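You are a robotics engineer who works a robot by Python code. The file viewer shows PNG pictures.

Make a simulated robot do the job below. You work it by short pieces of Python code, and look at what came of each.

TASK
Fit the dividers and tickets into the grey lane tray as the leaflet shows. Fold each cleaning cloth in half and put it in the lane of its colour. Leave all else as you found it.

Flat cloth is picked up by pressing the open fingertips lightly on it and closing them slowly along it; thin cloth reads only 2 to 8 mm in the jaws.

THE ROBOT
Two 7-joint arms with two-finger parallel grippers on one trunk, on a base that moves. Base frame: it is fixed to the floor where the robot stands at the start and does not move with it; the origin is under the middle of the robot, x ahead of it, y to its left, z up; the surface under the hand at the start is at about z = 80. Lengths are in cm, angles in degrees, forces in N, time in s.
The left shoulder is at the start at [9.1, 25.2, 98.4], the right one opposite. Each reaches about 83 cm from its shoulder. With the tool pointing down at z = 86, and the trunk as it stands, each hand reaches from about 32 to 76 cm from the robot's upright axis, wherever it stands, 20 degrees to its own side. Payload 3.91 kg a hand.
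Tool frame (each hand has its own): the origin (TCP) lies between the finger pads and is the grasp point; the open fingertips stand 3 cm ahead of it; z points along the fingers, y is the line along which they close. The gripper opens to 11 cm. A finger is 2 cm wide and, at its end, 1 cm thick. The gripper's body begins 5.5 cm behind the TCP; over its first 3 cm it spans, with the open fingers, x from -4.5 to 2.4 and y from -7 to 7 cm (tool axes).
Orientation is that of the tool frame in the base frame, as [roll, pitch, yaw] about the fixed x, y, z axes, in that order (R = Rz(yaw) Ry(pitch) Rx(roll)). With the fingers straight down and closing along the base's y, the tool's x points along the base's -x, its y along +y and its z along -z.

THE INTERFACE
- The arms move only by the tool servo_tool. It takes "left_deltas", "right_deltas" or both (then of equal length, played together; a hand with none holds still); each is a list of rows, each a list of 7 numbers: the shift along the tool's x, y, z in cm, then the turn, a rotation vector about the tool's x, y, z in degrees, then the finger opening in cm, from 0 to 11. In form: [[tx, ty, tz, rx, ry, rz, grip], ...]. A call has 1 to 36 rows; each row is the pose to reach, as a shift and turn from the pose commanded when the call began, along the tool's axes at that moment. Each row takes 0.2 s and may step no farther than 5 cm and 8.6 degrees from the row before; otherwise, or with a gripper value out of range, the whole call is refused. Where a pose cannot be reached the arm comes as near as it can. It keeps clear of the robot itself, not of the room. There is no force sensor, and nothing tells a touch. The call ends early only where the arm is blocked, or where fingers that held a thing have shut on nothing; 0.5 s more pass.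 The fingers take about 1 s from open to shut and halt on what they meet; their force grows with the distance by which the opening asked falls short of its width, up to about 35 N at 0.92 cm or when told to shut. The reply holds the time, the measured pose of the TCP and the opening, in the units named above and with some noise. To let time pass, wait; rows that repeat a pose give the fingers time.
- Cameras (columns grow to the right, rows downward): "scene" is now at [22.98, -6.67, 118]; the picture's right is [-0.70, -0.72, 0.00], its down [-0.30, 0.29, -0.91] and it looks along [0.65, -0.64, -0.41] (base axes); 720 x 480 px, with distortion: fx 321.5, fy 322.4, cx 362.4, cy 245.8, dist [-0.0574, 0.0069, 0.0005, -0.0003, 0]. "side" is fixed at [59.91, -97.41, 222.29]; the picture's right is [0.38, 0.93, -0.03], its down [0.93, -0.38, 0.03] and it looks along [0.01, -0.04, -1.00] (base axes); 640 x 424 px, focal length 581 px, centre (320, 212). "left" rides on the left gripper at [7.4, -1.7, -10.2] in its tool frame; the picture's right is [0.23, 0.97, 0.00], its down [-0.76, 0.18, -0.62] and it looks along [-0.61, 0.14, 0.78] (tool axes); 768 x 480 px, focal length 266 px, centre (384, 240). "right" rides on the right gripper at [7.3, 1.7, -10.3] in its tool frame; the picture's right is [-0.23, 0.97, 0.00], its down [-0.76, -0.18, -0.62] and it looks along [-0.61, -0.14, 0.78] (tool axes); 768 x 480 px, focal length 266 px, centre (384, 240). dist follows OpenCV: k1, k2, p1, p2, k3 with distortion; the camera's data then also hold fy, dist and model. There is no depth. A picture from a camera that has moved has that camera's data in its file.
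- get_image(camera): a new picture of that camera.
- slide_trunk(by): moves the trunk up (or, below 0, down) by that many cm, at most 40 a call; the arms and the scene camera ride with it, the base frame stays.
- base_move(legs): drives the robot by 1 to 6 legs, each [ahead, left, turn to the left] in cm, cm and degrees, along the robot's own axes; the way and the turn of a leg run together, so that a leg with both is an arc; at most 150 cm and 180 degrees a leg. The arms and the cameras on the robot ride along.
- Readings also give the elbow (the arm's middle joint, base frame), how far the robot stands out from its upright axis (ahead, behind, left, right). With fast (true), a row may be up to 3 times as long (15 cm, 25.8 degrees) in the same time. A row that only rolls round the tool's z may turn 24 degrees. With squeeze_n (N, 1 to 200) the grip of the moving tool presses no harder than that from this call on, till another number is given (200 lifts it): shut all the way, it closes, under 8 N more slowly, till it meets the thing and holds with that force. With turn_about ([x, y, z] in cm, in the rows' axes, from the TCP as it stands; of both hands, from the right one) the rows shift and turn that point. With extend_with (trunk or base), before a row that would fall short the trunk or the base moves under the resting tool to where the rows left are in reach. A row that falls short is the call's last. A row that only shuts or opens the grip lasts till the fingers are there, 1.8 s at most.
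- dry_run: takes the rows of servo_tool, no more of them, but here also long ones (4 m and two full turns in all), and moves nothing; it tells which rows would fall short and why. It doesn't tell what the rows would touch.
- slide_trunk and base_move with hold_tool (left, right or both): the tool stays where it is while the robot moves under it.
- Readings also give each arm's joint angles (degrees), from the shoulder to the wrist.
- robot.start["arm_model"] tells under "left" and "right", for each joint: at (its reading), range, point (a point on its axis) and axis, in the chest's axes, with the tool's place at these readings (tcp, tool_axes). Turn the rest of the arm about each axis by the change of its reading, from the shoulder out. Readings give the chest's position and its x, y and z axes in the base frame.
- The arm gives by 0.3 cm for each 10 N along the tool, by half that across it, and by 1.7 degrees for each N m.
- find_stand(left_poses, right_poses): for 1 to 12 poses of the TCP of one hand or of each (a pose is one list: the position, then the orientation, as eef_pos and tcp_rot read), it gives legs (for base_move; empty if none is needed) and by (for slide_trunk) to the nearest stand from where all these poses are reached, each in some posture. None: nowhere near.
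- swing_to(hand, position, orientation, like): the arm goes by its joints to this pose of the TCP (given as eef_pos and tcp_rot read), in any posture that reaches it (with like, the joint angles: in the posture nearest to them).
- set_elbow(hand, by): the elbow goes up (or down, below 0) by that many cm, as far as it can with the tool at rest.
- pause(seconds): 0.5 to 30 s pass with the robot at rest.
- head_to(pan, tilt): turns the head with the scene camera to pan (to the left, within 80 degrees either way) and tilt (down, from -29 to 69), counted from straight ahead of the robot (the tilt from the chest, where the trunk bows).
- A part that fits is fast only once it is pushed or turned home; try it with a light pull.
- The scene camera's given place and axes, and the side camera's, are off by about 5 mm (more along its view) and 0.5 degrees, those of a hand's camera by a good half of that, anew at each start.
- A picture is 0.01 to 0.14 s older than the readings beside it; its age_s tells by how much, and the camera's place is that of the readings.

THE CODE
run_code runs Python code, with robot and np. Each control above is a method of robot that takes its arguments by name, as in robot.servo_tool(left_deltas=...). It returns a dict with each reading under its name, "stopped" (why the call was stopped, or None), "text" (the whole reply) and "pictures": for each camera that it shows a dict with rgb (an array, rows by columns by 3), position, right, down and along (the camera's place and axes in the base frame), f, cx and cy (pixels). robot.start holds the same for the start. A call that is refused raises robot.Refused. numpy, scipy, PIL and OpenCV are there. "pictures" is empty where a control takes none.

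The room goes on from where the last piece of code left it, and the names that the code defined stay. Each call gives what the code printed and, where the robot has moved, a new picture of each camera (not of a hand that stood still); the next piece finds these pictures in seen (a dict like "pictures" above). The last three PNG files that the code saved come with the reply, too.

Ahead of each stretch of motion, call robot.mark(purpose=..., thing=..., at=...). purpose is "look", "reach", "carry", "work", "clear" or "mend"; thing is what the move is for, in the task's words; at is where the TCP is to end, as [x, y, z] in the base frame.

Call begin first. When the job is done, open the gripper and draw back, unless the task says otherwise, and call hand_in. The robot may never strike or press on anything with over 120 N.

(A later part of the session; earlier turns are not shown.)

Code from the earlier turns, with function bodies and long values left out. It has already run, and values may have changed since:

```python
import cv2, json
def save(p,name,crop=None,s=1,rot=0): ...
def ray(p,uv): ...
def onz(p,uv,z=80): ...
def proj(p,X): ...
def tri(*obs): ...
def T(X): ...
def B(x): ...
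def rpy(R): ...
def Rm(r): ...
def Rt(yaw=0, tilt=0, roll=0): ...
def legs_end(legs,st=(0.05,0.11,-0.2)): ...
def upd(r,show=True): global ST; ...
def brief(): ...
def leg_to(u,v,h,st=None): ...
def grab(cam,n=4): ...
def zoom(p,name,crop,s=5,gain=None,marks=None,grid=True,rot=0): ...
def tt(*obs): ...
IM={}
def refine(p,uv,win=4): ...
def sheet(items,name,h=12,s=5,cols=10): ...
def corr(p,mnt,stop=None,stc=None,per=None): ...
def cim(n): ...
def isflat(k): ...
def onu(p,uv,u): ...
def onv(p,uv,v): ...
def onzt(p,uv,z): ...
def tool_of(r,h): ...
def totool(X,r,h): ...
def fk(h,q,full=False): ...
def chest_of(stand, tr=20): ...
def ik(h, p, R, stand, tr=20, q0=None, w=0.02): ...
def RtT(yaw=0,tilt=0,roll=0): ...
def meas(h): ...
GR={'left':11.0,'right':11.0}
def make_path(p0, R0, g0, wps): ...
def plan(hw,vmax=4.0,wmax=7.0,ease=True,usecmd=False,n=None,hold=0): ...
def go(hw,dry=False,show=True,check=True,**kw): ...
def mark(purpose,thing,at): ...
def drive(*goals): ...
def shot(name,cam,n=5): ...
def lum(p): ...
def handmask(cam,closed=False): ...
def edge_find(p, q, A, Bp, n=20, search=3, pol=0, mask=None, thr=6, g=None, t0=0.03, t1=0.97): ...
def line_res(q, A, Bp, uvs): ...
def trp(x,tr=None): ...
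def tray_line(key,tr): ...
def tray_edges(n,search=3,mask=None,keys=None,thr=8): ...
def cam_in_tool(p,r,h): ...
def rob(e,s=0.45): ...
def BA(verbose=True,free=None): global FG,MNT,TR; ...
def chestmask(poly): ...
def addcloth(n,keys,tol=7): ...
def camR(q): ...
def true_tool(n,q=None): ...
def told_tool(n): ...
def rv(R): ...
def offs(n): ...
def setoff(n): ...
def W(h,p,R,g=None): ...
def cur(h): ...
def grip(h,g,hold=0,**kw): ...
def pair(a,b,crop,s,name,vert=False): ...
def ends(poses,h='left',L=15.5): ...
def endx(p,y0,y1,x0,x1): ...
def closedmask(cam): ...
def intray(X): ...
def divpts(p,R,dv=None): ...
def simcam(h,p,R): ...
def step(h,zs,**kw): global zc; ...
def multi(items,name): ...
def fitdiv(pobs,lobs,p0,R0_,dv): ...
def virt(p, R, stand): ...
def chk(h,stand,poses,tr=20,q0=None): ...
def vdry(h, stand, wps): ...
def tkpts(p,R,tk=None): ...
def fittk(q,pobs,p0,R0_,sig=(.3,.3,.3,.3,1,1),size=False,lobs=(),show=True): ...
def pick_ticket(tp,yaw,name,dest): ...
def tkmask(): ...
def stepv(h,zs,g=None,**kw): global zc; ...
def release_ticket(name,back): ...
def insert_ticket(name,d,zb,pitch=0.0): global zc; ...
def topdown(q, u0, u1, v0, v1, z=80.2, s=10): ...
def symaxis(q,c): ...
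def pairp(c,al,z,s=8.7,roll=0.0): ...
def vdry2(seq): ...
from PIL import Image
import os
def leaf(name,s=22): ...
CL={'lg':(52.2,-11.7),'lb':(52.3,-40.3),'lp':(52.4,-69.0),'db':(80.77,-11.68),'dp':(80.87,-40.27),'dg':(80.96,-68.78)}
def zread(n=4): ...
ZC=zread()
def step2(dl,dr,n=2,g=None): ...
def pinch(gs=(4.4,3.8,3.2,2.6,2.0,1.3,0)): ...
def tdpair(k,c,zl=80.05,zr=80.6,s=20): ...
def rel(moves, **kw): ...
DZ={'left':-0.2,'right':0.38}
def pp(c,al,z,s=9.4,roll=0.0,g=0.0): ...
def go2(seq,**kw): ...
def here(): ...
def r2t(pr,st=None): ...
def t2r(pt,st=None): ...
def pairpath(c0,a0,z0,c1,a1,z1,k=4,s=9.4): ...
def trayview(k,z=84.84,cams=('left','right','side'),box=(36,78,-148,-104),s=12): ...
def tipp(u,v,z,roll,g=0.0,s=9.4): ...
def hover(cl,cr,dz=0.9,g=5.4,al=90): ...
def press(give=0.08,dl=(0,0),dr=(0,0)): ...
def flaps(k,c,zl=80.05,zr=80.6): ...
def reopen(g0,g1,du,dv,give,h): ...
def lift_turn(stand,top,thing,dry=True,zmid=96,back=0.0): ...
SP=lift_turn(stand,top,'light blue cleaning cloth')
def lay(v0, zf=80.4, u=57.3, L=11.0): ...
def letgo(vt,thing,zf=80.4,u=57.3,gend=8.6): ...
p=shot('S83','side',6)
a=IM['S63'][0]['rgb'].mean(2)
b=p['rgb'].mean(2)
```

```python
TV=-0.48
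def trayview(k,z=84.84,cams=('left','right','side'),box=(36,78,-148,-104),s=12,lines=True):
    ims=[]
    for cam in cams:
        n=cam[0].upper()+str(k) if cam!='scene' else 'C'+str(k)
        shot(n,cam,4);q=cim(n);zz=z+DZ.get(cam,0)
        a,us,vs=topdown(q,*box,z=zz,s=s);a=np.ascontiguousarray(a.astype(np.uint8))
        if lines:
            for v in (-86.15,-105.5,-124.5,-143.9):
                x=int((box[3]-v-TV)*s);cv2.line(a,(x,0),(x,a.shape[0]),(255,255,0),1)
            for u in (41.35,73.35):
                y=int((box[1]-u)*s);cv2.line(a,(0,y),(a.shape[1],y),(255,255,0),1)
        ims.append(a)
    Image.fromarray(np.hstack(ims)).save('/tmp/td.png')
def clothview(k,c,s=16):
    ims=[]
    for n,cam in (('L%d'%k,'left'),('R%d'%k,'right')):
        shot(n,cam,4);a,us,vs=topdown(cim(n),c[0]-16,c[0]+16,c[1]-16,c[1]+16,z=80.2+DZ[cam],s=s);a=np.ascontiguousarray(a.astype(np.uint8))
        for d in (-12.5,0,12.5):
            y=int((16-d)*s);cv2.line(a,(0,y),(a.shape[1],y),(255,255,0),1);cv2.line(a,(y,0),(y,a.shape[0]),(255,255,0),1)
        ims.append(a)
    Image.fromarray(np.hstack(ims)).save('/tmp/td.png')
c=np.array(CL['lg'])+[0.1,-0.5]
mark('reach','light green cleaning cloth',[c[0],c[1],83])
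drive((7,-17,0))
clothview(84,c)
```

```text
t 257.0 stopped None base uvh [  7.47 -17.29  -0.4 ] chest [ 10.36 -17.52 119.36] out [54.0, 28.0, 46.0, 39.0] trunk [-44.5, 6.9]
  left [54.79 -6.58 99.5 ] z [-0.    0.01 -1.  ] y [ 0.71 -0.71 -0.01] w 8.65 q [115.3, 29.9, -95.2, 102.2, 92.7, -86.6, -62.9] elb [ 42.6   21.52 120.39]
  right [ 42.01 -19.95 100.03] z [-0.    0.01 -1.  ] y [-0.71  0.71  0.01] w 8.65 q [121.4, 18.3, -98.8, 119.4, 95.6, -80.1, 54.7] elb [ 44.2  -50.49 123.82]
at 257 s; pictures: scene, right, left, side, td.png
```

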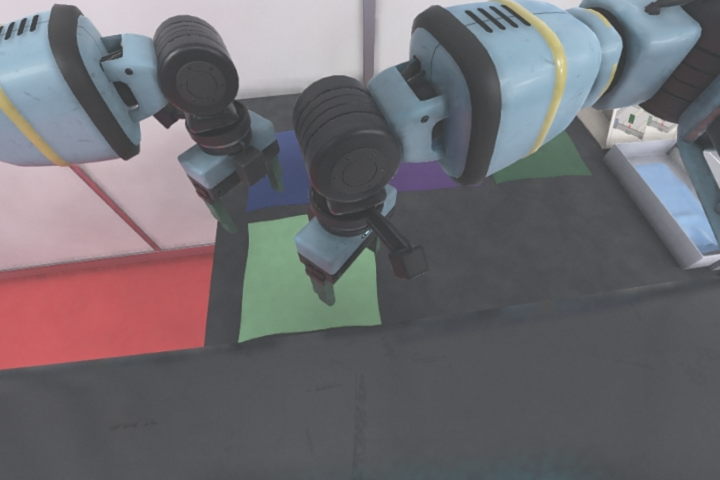

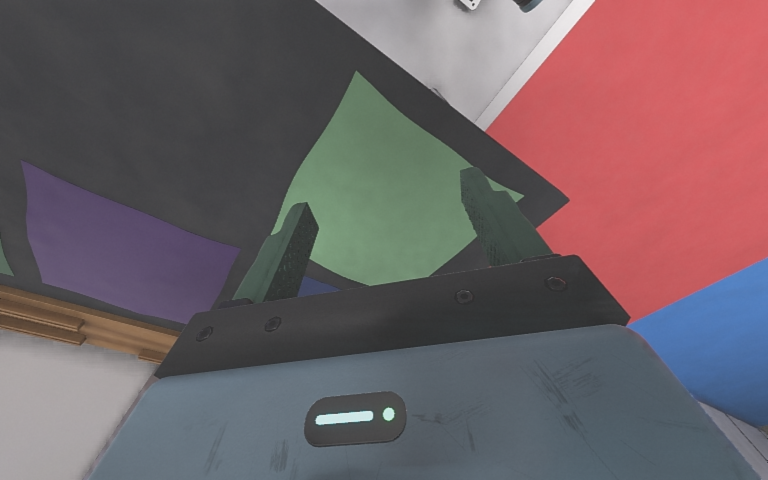

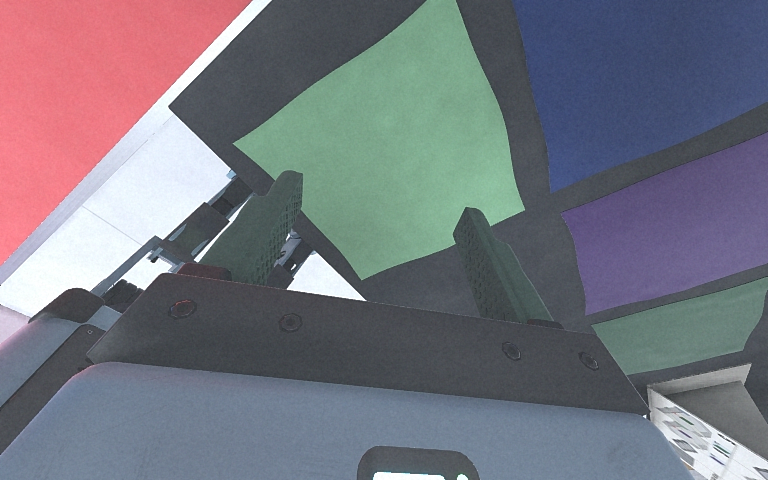

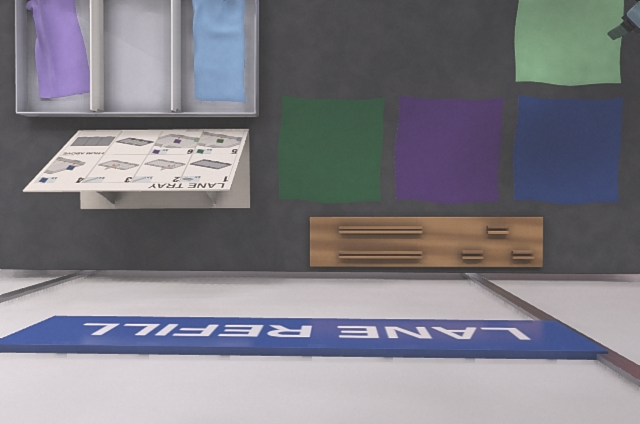

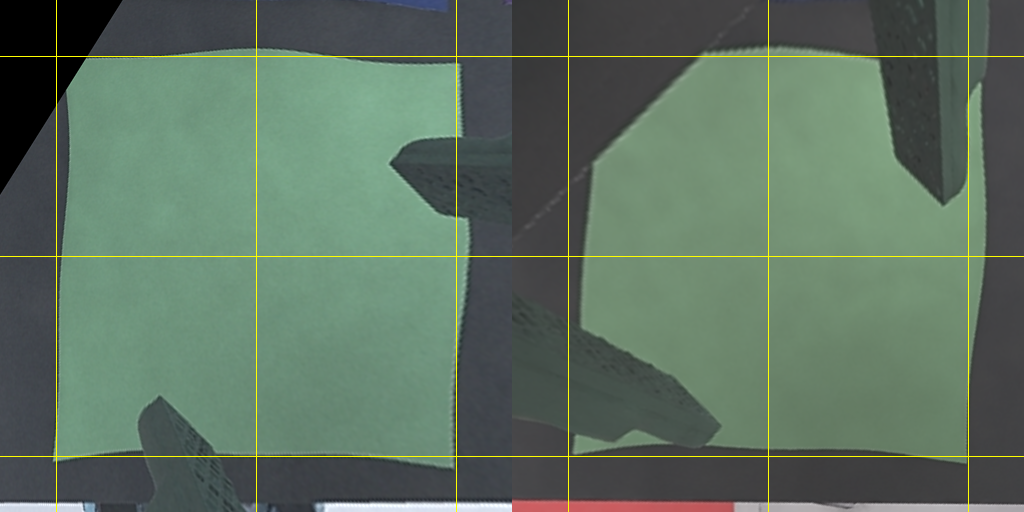

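```python
ZK={'left':82.84,'right':83.50}
def setdown(cl,cr,mids,gl=9.8,gr=9.2,give=0.2,al=90):
    def at(dz): return {'left':(np.array([cl[0],cl[1],ZK['left']+dz]),RtT(al-180),gl),'right':(np.array([cr[0],cr[1],ZK['right']+dz]),RtT(al),gr)}
    rows,poses=plan({h:[x[h] for x in mids+[at(3.0),at(0.7)]] for h in ('left','right')},vmax=3,wmax=6)
    for h in rows:
        last=rows[h][-1];p,R=meas(h)
        for dz in (0.5,0.7+give):
            rows[h].append([float(x) for x in np.array(last[:3])+R.T@np.array([0,0,-dz])]+last[3:])
        ZC[h]=ZK[h]-give;GR[h]=last[6]
    t=robot.dry_run(left_deltas=rows['left'],right_deltas=rows['right'])['text'];print(len(rows['left']),t)
    if 'every row is in reach' not in t: return
    r=robot.servo_tool(left_deltas=rows['left'],right_deltas=rows['right']);upd(r)
    for h in rows: print(h,'give',round(meas(h)[0][2]-ZC[h],2))
c=np.array([52.2,-12.65])
setdown((52.9,-2.6),(52.8,-22.7),[pp((51.5,-12.8),72,94,9.9,0,9.0)])
tdpair(85,c);flaps(85,c);
```

```text
13 every row is in reach
t 260.3 stopped None base uvh [  7.46 -17.28  -0.4 ] chest [ 10.32 -17.56 119.31] out [52.0, 28.0, 49.0, 39.0] trunk [-44.5, 6.9]
  left [52.9  -2.6  82.83] z [-0.    0.01 -1.  ] y [ 1. -0. -0.] w 9.74 q [99.4, 34.2, -103.5, 101.5, 75.7, -72.7, -19.2] elb [ 40.78  23.8  111.81]
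  right [ 52.8  -22.68  83.48] z [-0. -0. -1.] y [-1.  0.  0.] w 9.13 q [104.8, 17.2, -109.5, 93.6, 82.0, -69.4, -11.3] elb [ 44.46 -50.05 113.82]
left give 0.19
right give 0.18
left: far edge 64.53 near edge 40.08 len 24.45 | flaps far 6.75 near 7.96 w 9.74
right: far edge 64.33 near edge 39.88 len 24.45 | flaps far 6.96 near 8.36 w 9.13
at 260 s; pictures: scene, right, left, side, td.png
```

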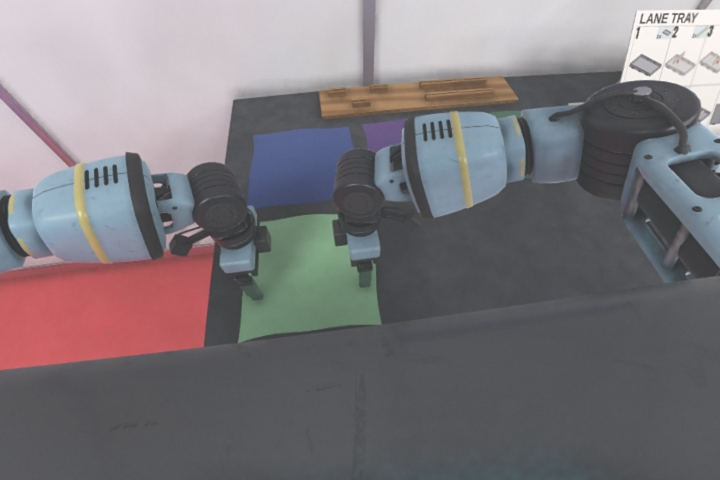

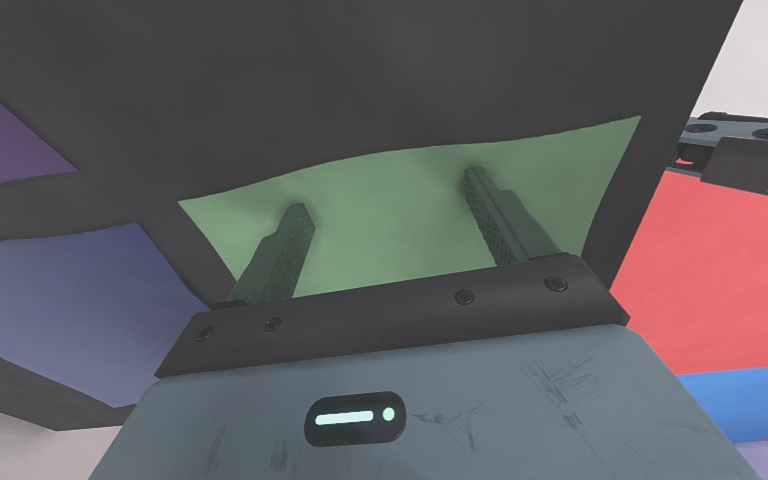

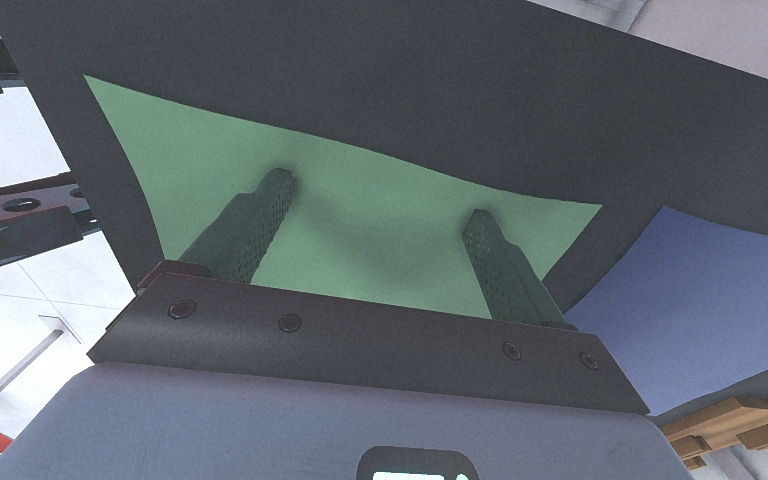

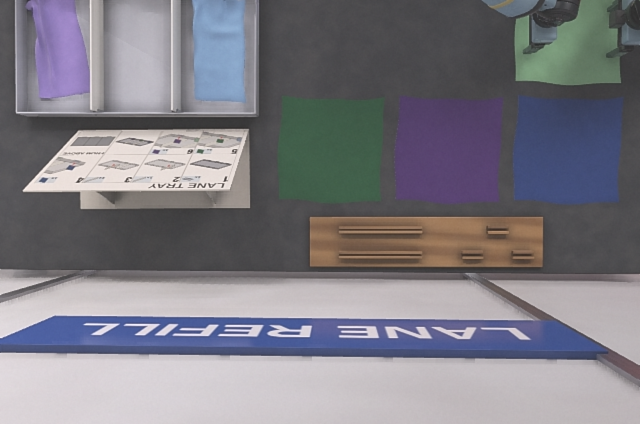

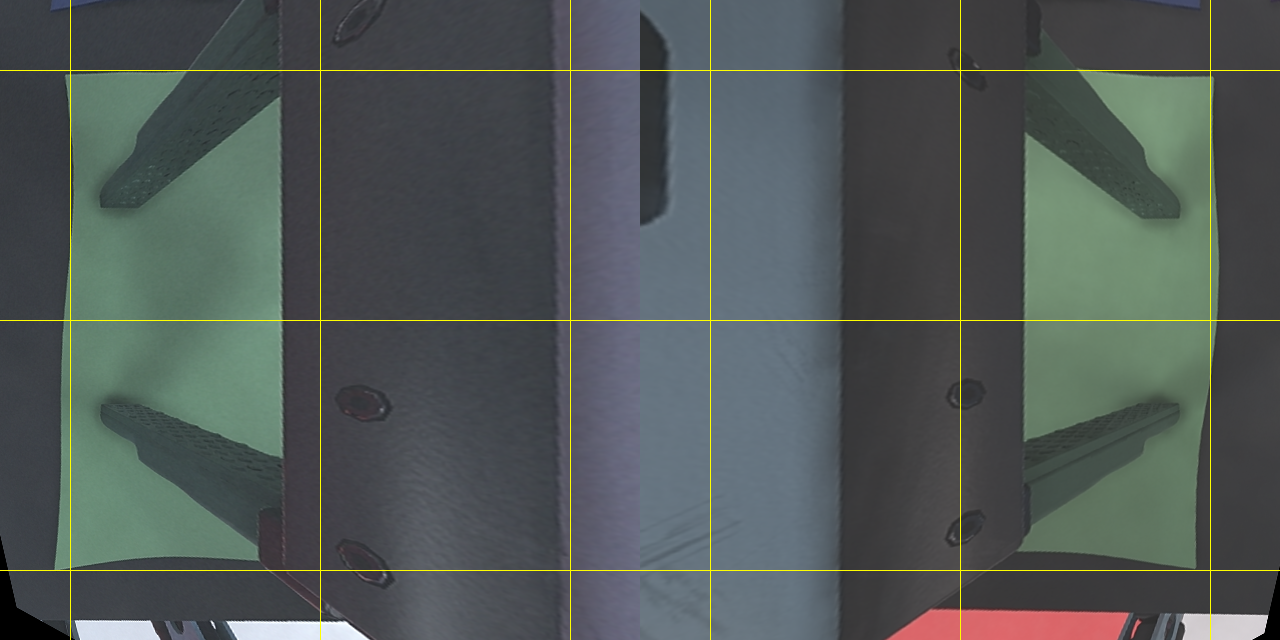

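```python
mark('work','light green cleaning cloth',[52.85,-12.65,83])
def stroke(g1=4.4,n=8,dv=0.11,dul=0,dur=0):
    return rel({h:[((du*i/n,-sg*dv*i,0),GR[h]+(g1-GR[h])*i/n) for i in range(1,n+1)] for h,sg,du in (('left',1,dul),('right',-1,dur))})
stroke()
tdpair(86,c);flaps(86,c);
```

```text
left t 262.2 cmd 82.64 meas 82.83 give 0.19 [52.92 -3.36] w 4.39 None
right t 262.2 cmd 83.30 meas 83.47 give 0.17 [ 52.81 -22.03] w 4.37 None
left: far edge 62.53 near edge 40.23 len 22.30 | flaps far 7.41 near 10.50 w 4.39
right: far edge 62.58 near edge 41.98 len 20.60 | flaps far 7.58 near 8.65 w 4.37
at 262 s; pictures: scene, right, left, side, td.png
```

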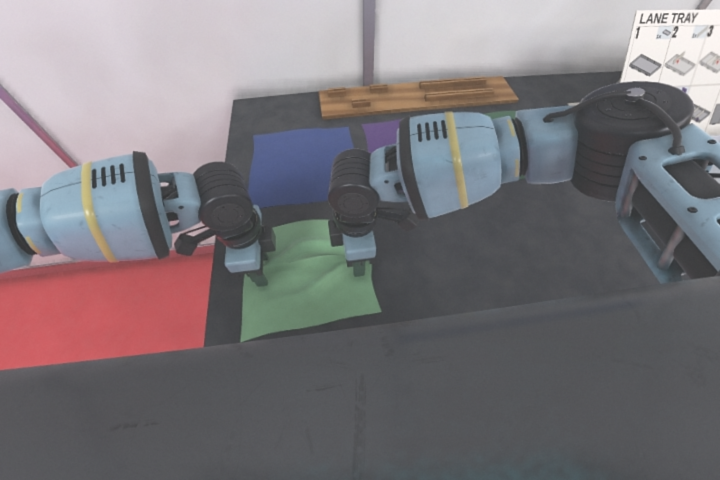

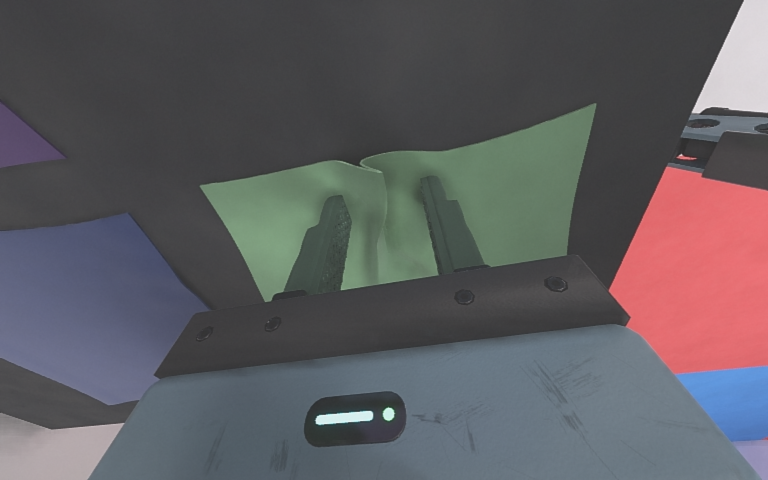

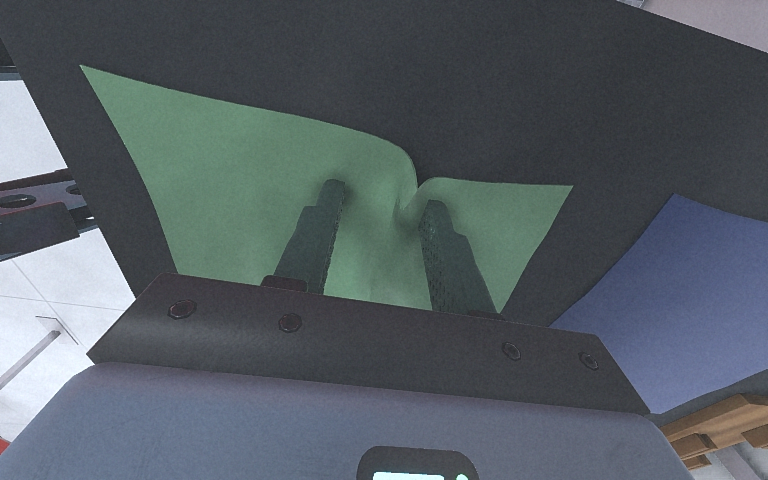

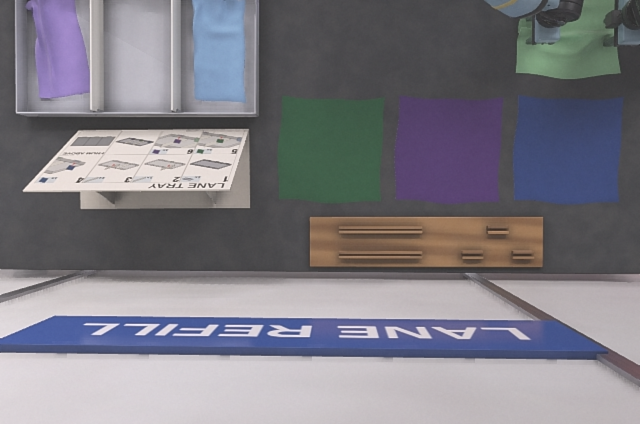

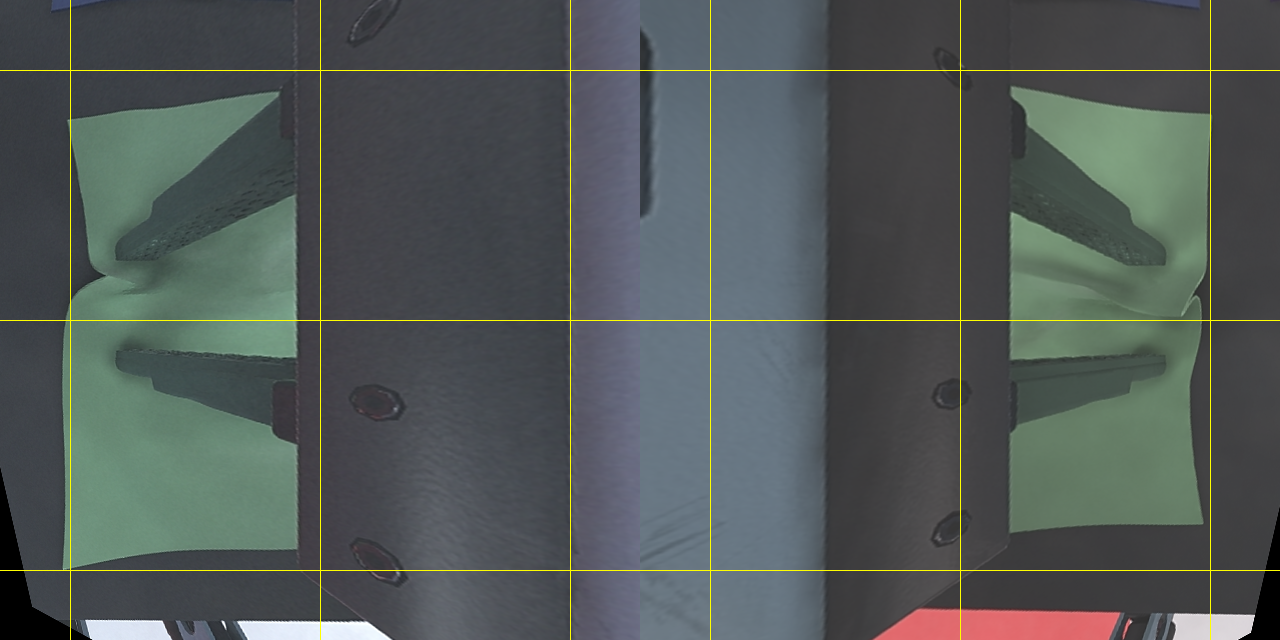

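```python
def rel2(moves):
    # moves: {hand:[(d_table, rotvec_table_deg, grip),...]}
    rows={}
    for h,m in moves.items():
        p,R=meas(h);rows[h+'_deltas']=[[float(x) for x in np.r_[R.T@np.array(d,float),R.T@np.array(w,float),g]] for d,w,g in m];GR[h]=float(m[-1][2]);ZC[h]+=m[-1][0][2]
    r=robot.servo_tool(**rows);upd(r,False)
    for h in moves:
        p,R=meas(h);print(h,f't {r["clock"]} cmd {ZC[h]:.2f} meas {p[2]:.2f} give {p[2]-ZC[h]:.2f}',p[:2],'tilt',np.degrees(R[:2,2]),'w',r[h+'_width'],r['stopped'])
    return r
mark('mend','light green cleaning cloth',[52.2,-3.4,82.8])
rel2({'left':[((-0.2,0,0.3),(0,0,0),4.8),((-0.5,0,0.4),(0,-0.3,0),5.3),((-0.7,0,0.3),(0,-0.8,0),5.7),((-0.7,0,0.02),(0,-0.8,0),5.7)]})
flaps(87,c)
mark('work','light green cleaning cloth',[52.0,-12.65,83])
rel2({'left':[((-0.1*i,0,0),(0,0,0),5.7-0.55*i) for i in range(1,5)]})
tdpair(88,c);flaps(88,c);
```

```text
left t 263.4 cmd 82.66 meas 82.89 give 0.23 [52.21 -3.54] tilt [1.  0.1] w 5.67 None
left: far edge 62.48 near edge 40.28 len 22.20 | flaps far 7.43 near 9.10 w 5.67
right: far edge 62.58 near edge 42.03 len 20.55 | flaps far 7.58 near 8.62 w 4.35
left t 265.0 cmd 82.66 meas 82.86 give 0.20 [51.9  -3.59] tilt [ 0.9 -0. ] w 3.44 None
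left: far edge 61.28 near edge 40.28 len 21.00 | flaps far 7.65 near 9.91 w 3.44
right: far edge 62.53 near edge 42.03 len 20.50 | flaps far 7.53 near 8.62 w 4.35
at 265 s; pictures: scene, left, side, td.png
```

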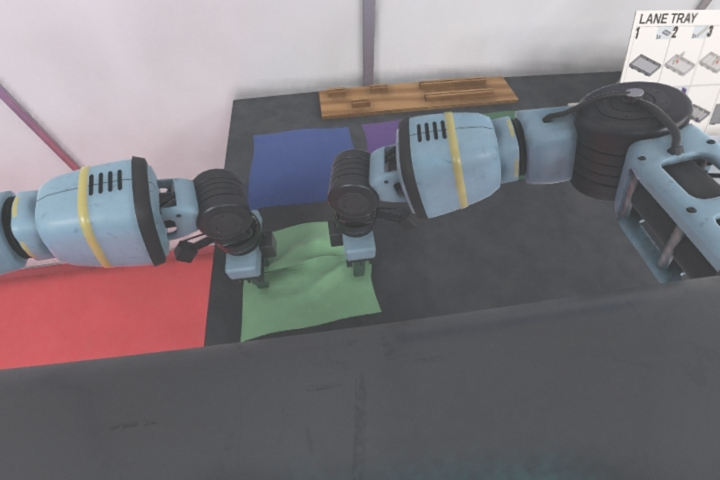

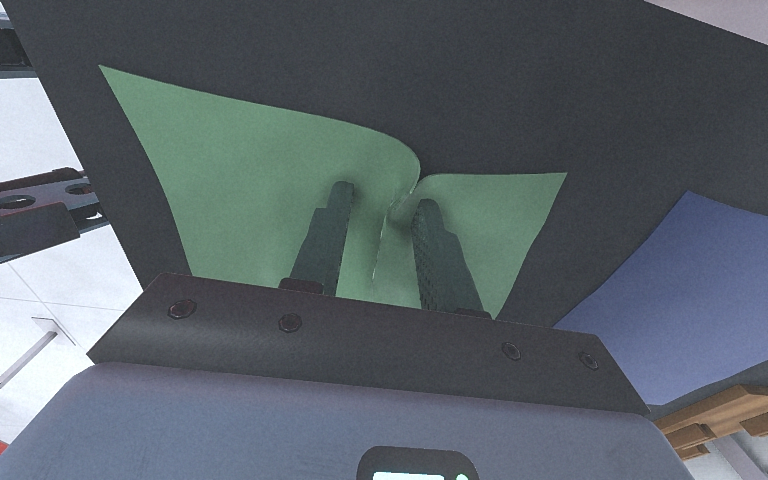

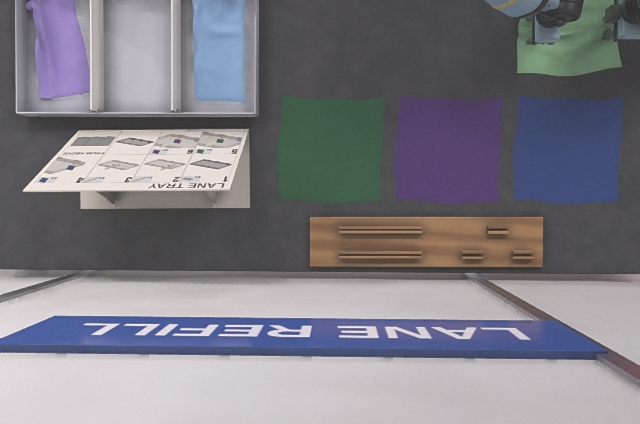

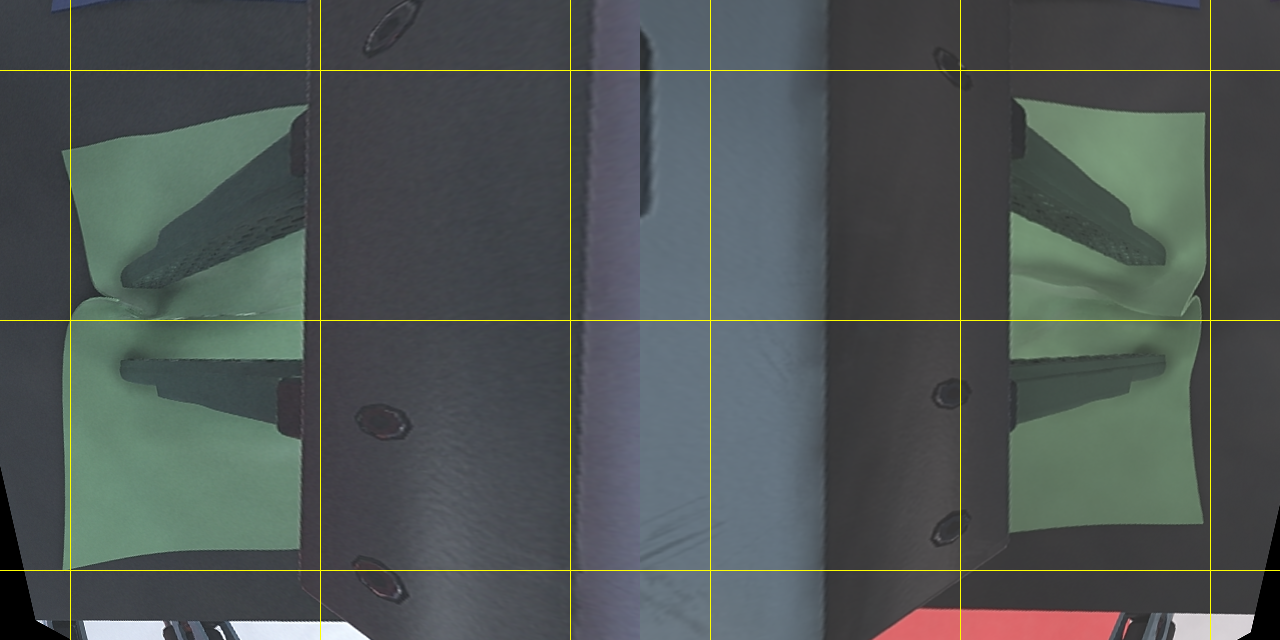

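```python
gl=[3.44,3.0,2.5,2.0,1.3,0,0];gr=[4.35,3.7,3.0,2.2,1.3,0,0]
dl=[-0.05,-0.25,-0.5,-0.75,-1.05,-1.35,-1.35]
rel({'left':[((d,0,0),g) for d,g in zip(dl,gl)],'right':[((0,0,z),g) for z,g in zip((0.36,0.36,0.36,0.36,0.36,0.36,0.36),gr)]})
def ends(k):
    zoom(IM['L%d'%k][0],'/tmp/a.png',(290,90,480,300),4,'auto');zoom(IM['R%d'%k][0],'/tmp/b.png',(290,90,480,300),4,'auto')
    Image.fromarray(np.hstack([np.array(Image.open('/tmp/a.png')),np.array(Image.open('/tmp/b.png'))])).save('/tmp/a.png');os.remove('/tmp/b.png')
tdpair(89,c);flaps(89,c);ends(89)
```

```text
left t 266.5 cmd 82.66 meas 83.00 give 0.34 [50.75 -3.58] w 0.5 None
right t 266.5 cmd 83.66 meas 83.87 give 0.21 [ 52.94 -21.76] w 0.27 None
left: far edge 59.03 near edge 40.13 len 18.90 | flaps far 8.02 near 10.38 w 0.5
right: far edge 62.28 near edge 41.58 len 20.70 | flaps far 9.20 near 11.23 w 0.27
at 267 s; pictures: scene, right, left, side, td.png, a.png
```

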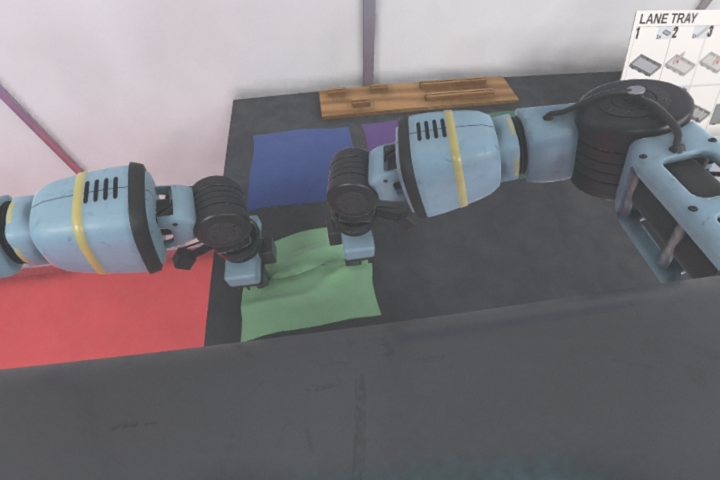

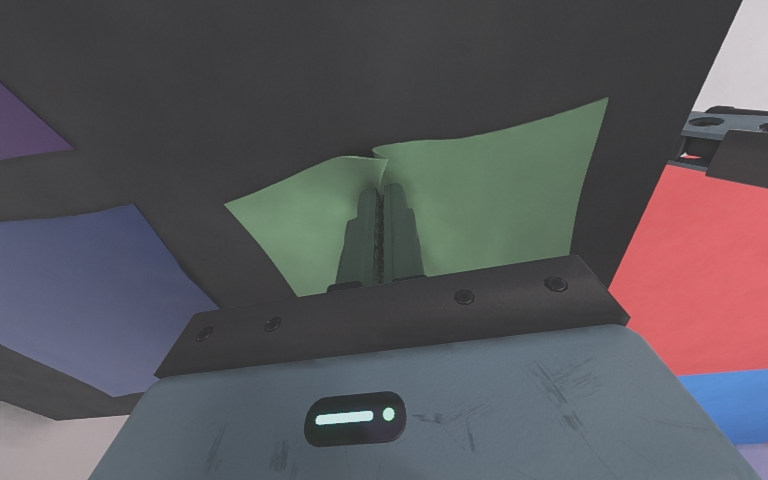

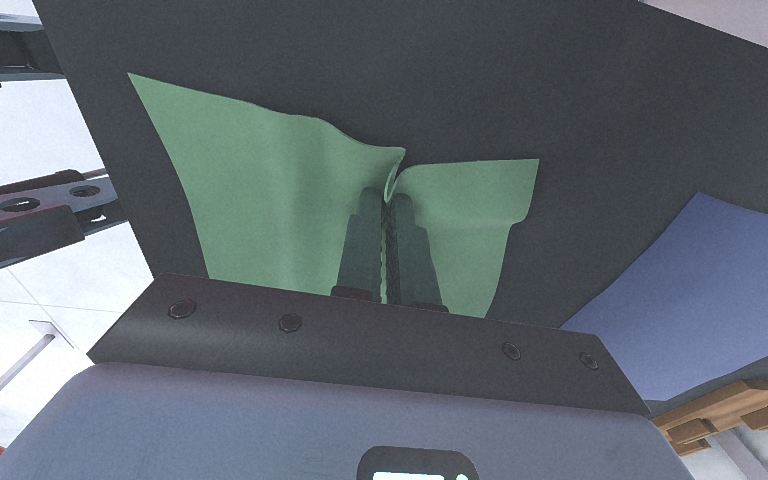

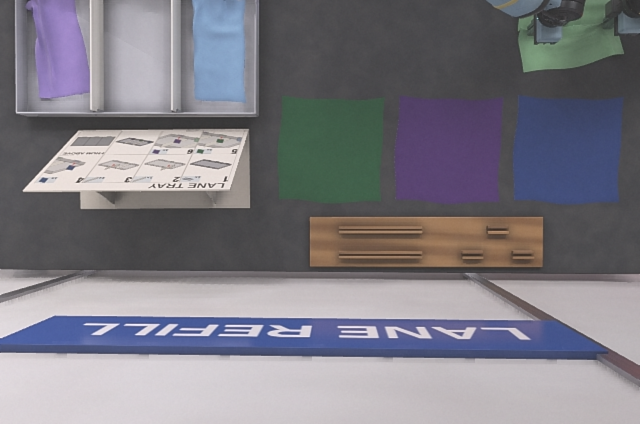

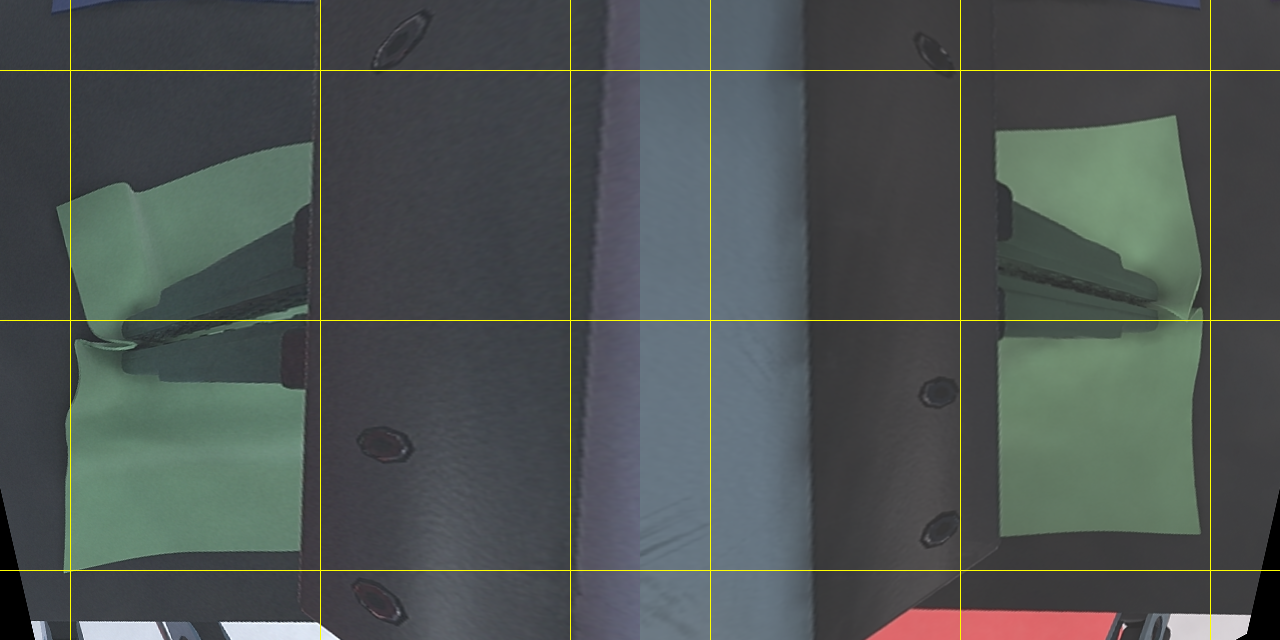

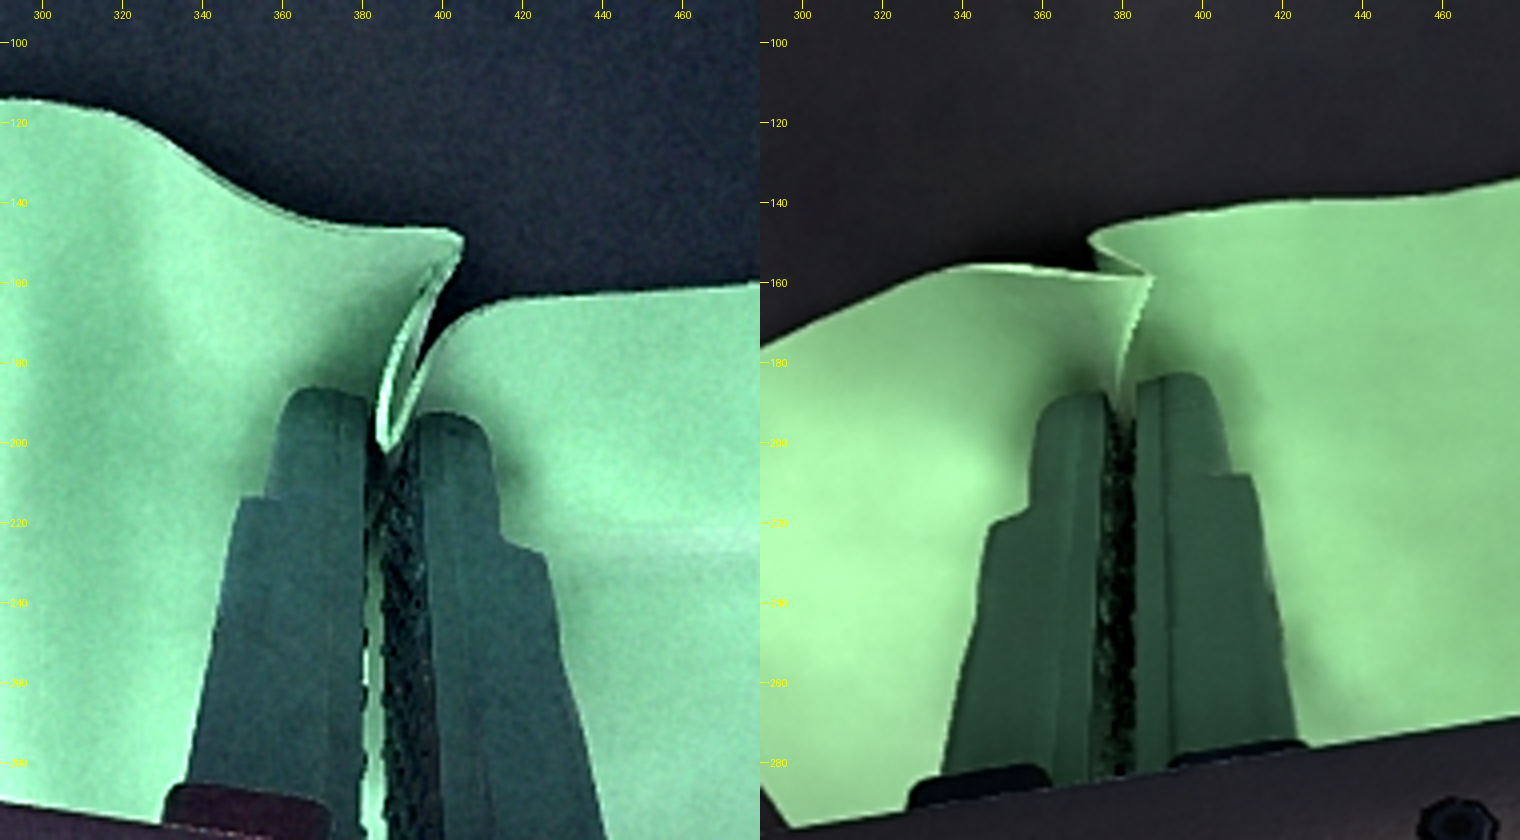

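```python
stand=(25,-89,-45);top=np.array([57.3,-108.8])
SP=lift_turn(stand,top,'light green cleaning cloth');print(SP)
shot('L90','left',1);shot('R90','right',1);ends(90)
```

```text
18 every row is in reach
t 271.2 stopped None base uvh [  7.46 -17.28  -0.4 ] chest [ 10.37 -17.52 119.29] out [50.0, 28.0, 50.0, 34.0] trunk [-44.5, 6.9]
  left [ 50.8   -2.24 104.43] z [-0.01 -0.   -1.  ] y [ 0.7  -0.71 -0.01] w 0.27 q [118.5, 39.6, -89.8, 113.2, 97.6, -92.3, -61.3] elb [ 39.78  26.42 121.89]
  right [ 38.04 -15.14 105.27] z [-0.01  0.   -1.  ] y [-0.7   0.71  0.01] w 0.25 q [129.6, 9.1, -94.8, 117.6, 105.7, -80.1, 61.6] elb [ 43.95 -45.16 128.7 ]
   left 18 rows; err [-0.02  0.1  -0.37] [-0.07  0.78  0.1 ]
   right 18 rows; err [ 0.11 -0.09 -0.11] [ 0.07  0.49 -0.1 ]
9.053760156351052
at 272 s; pictures: scene, right, left, side, a.png
```

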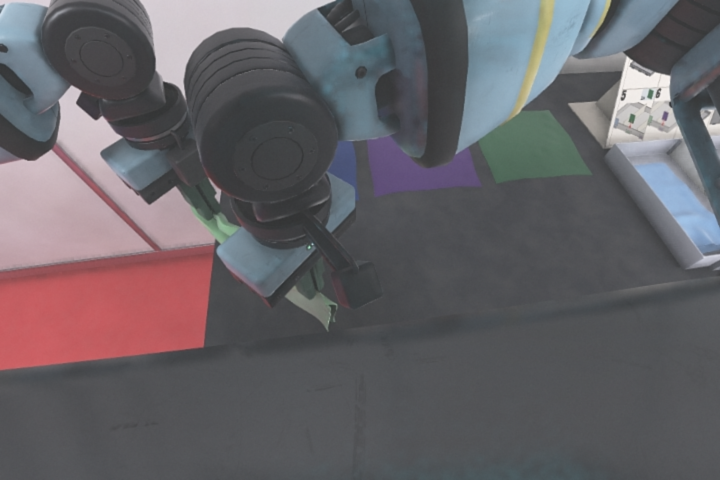

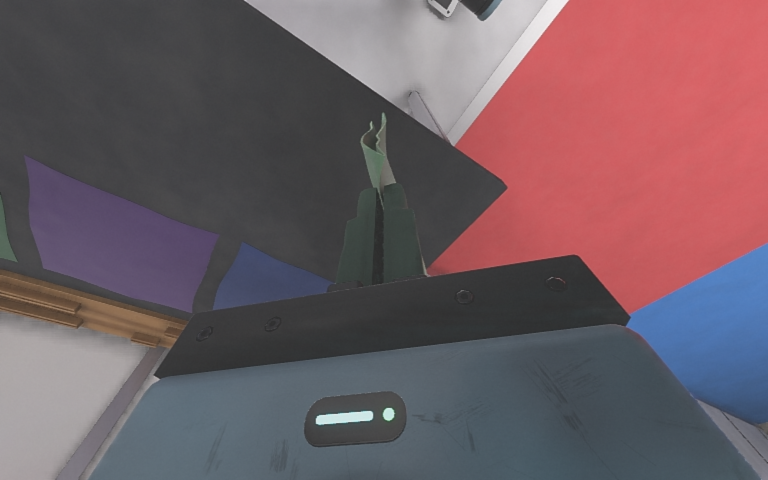

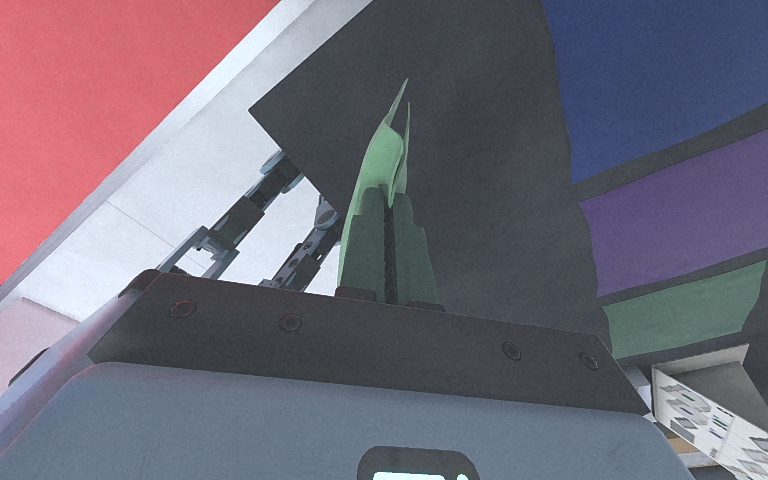

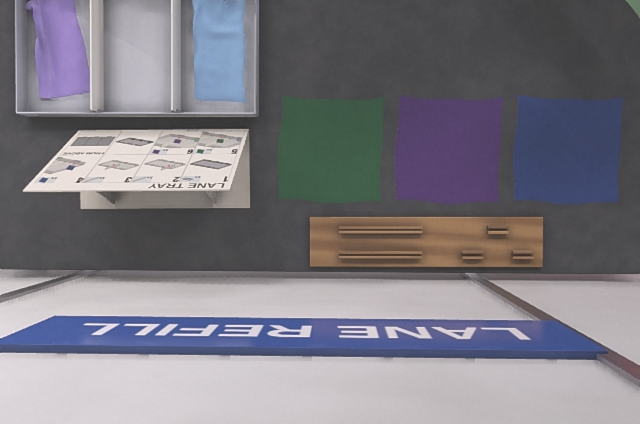

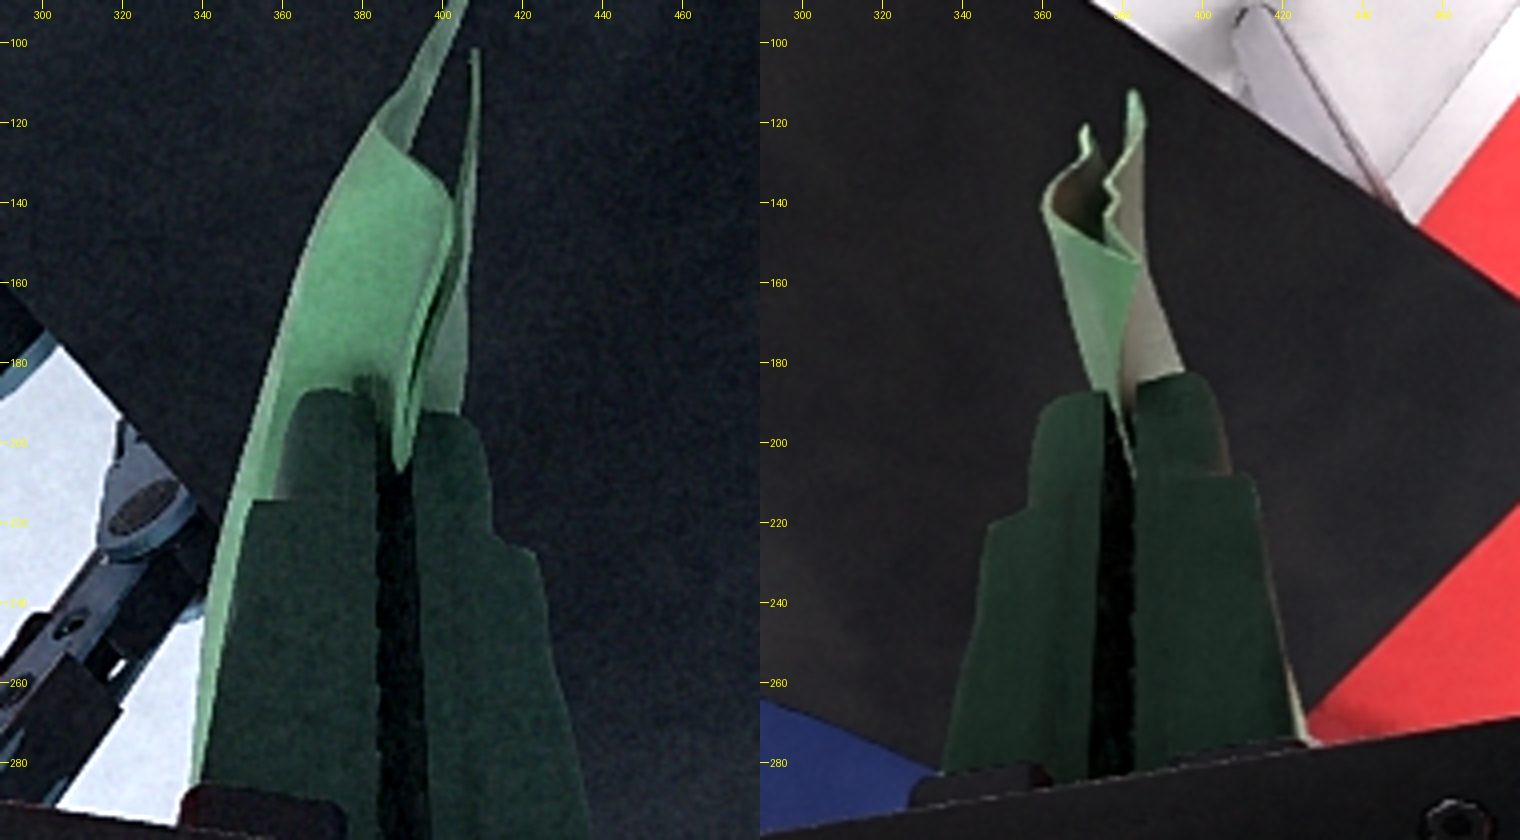

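```python
drive(stand)
trayview(91,cams=('left','right'),box=(36,78,-131,-99),s=16,z=87.3)
import shutil;shutil.copy('/tmp/td.png','/tmp/td2.png')
trayview(91,cams=('left','right'),box=(36,78,-131,-99),s=16,z=84.84)
```

```text
t 277.6 stopped None base uvh [ 25.58 -89.14 -44.1 ] chest [ 28.04 -91.38 119.29] out [50.0, 28.0, 50.0, 34.0] trunk [-44.4, 7.0]
  left [  67.77 -108.38  104.47] z [-0.01  0.01 -1.  ] y [ 0.01 -1.   -0.01] w 0.29 q [118.5, 39.6, -89.8, 113.2, 97.6, -92.3, -61.3] elb [ 79.72 -80.12 121.91]
  right [  49.59 -108.87  105.3 ] z [-0.01  0.01 -1.  ] y [-0.01  1.    0.01] w 0.25 q [129.6, 9.2, -94.8, 117.7, 105.6, -80.1, 61.6] elb [  32.98 -134.66  128.7 ]
at 278 s; pictures: scene, right, left, side, td2.png, td.png
```

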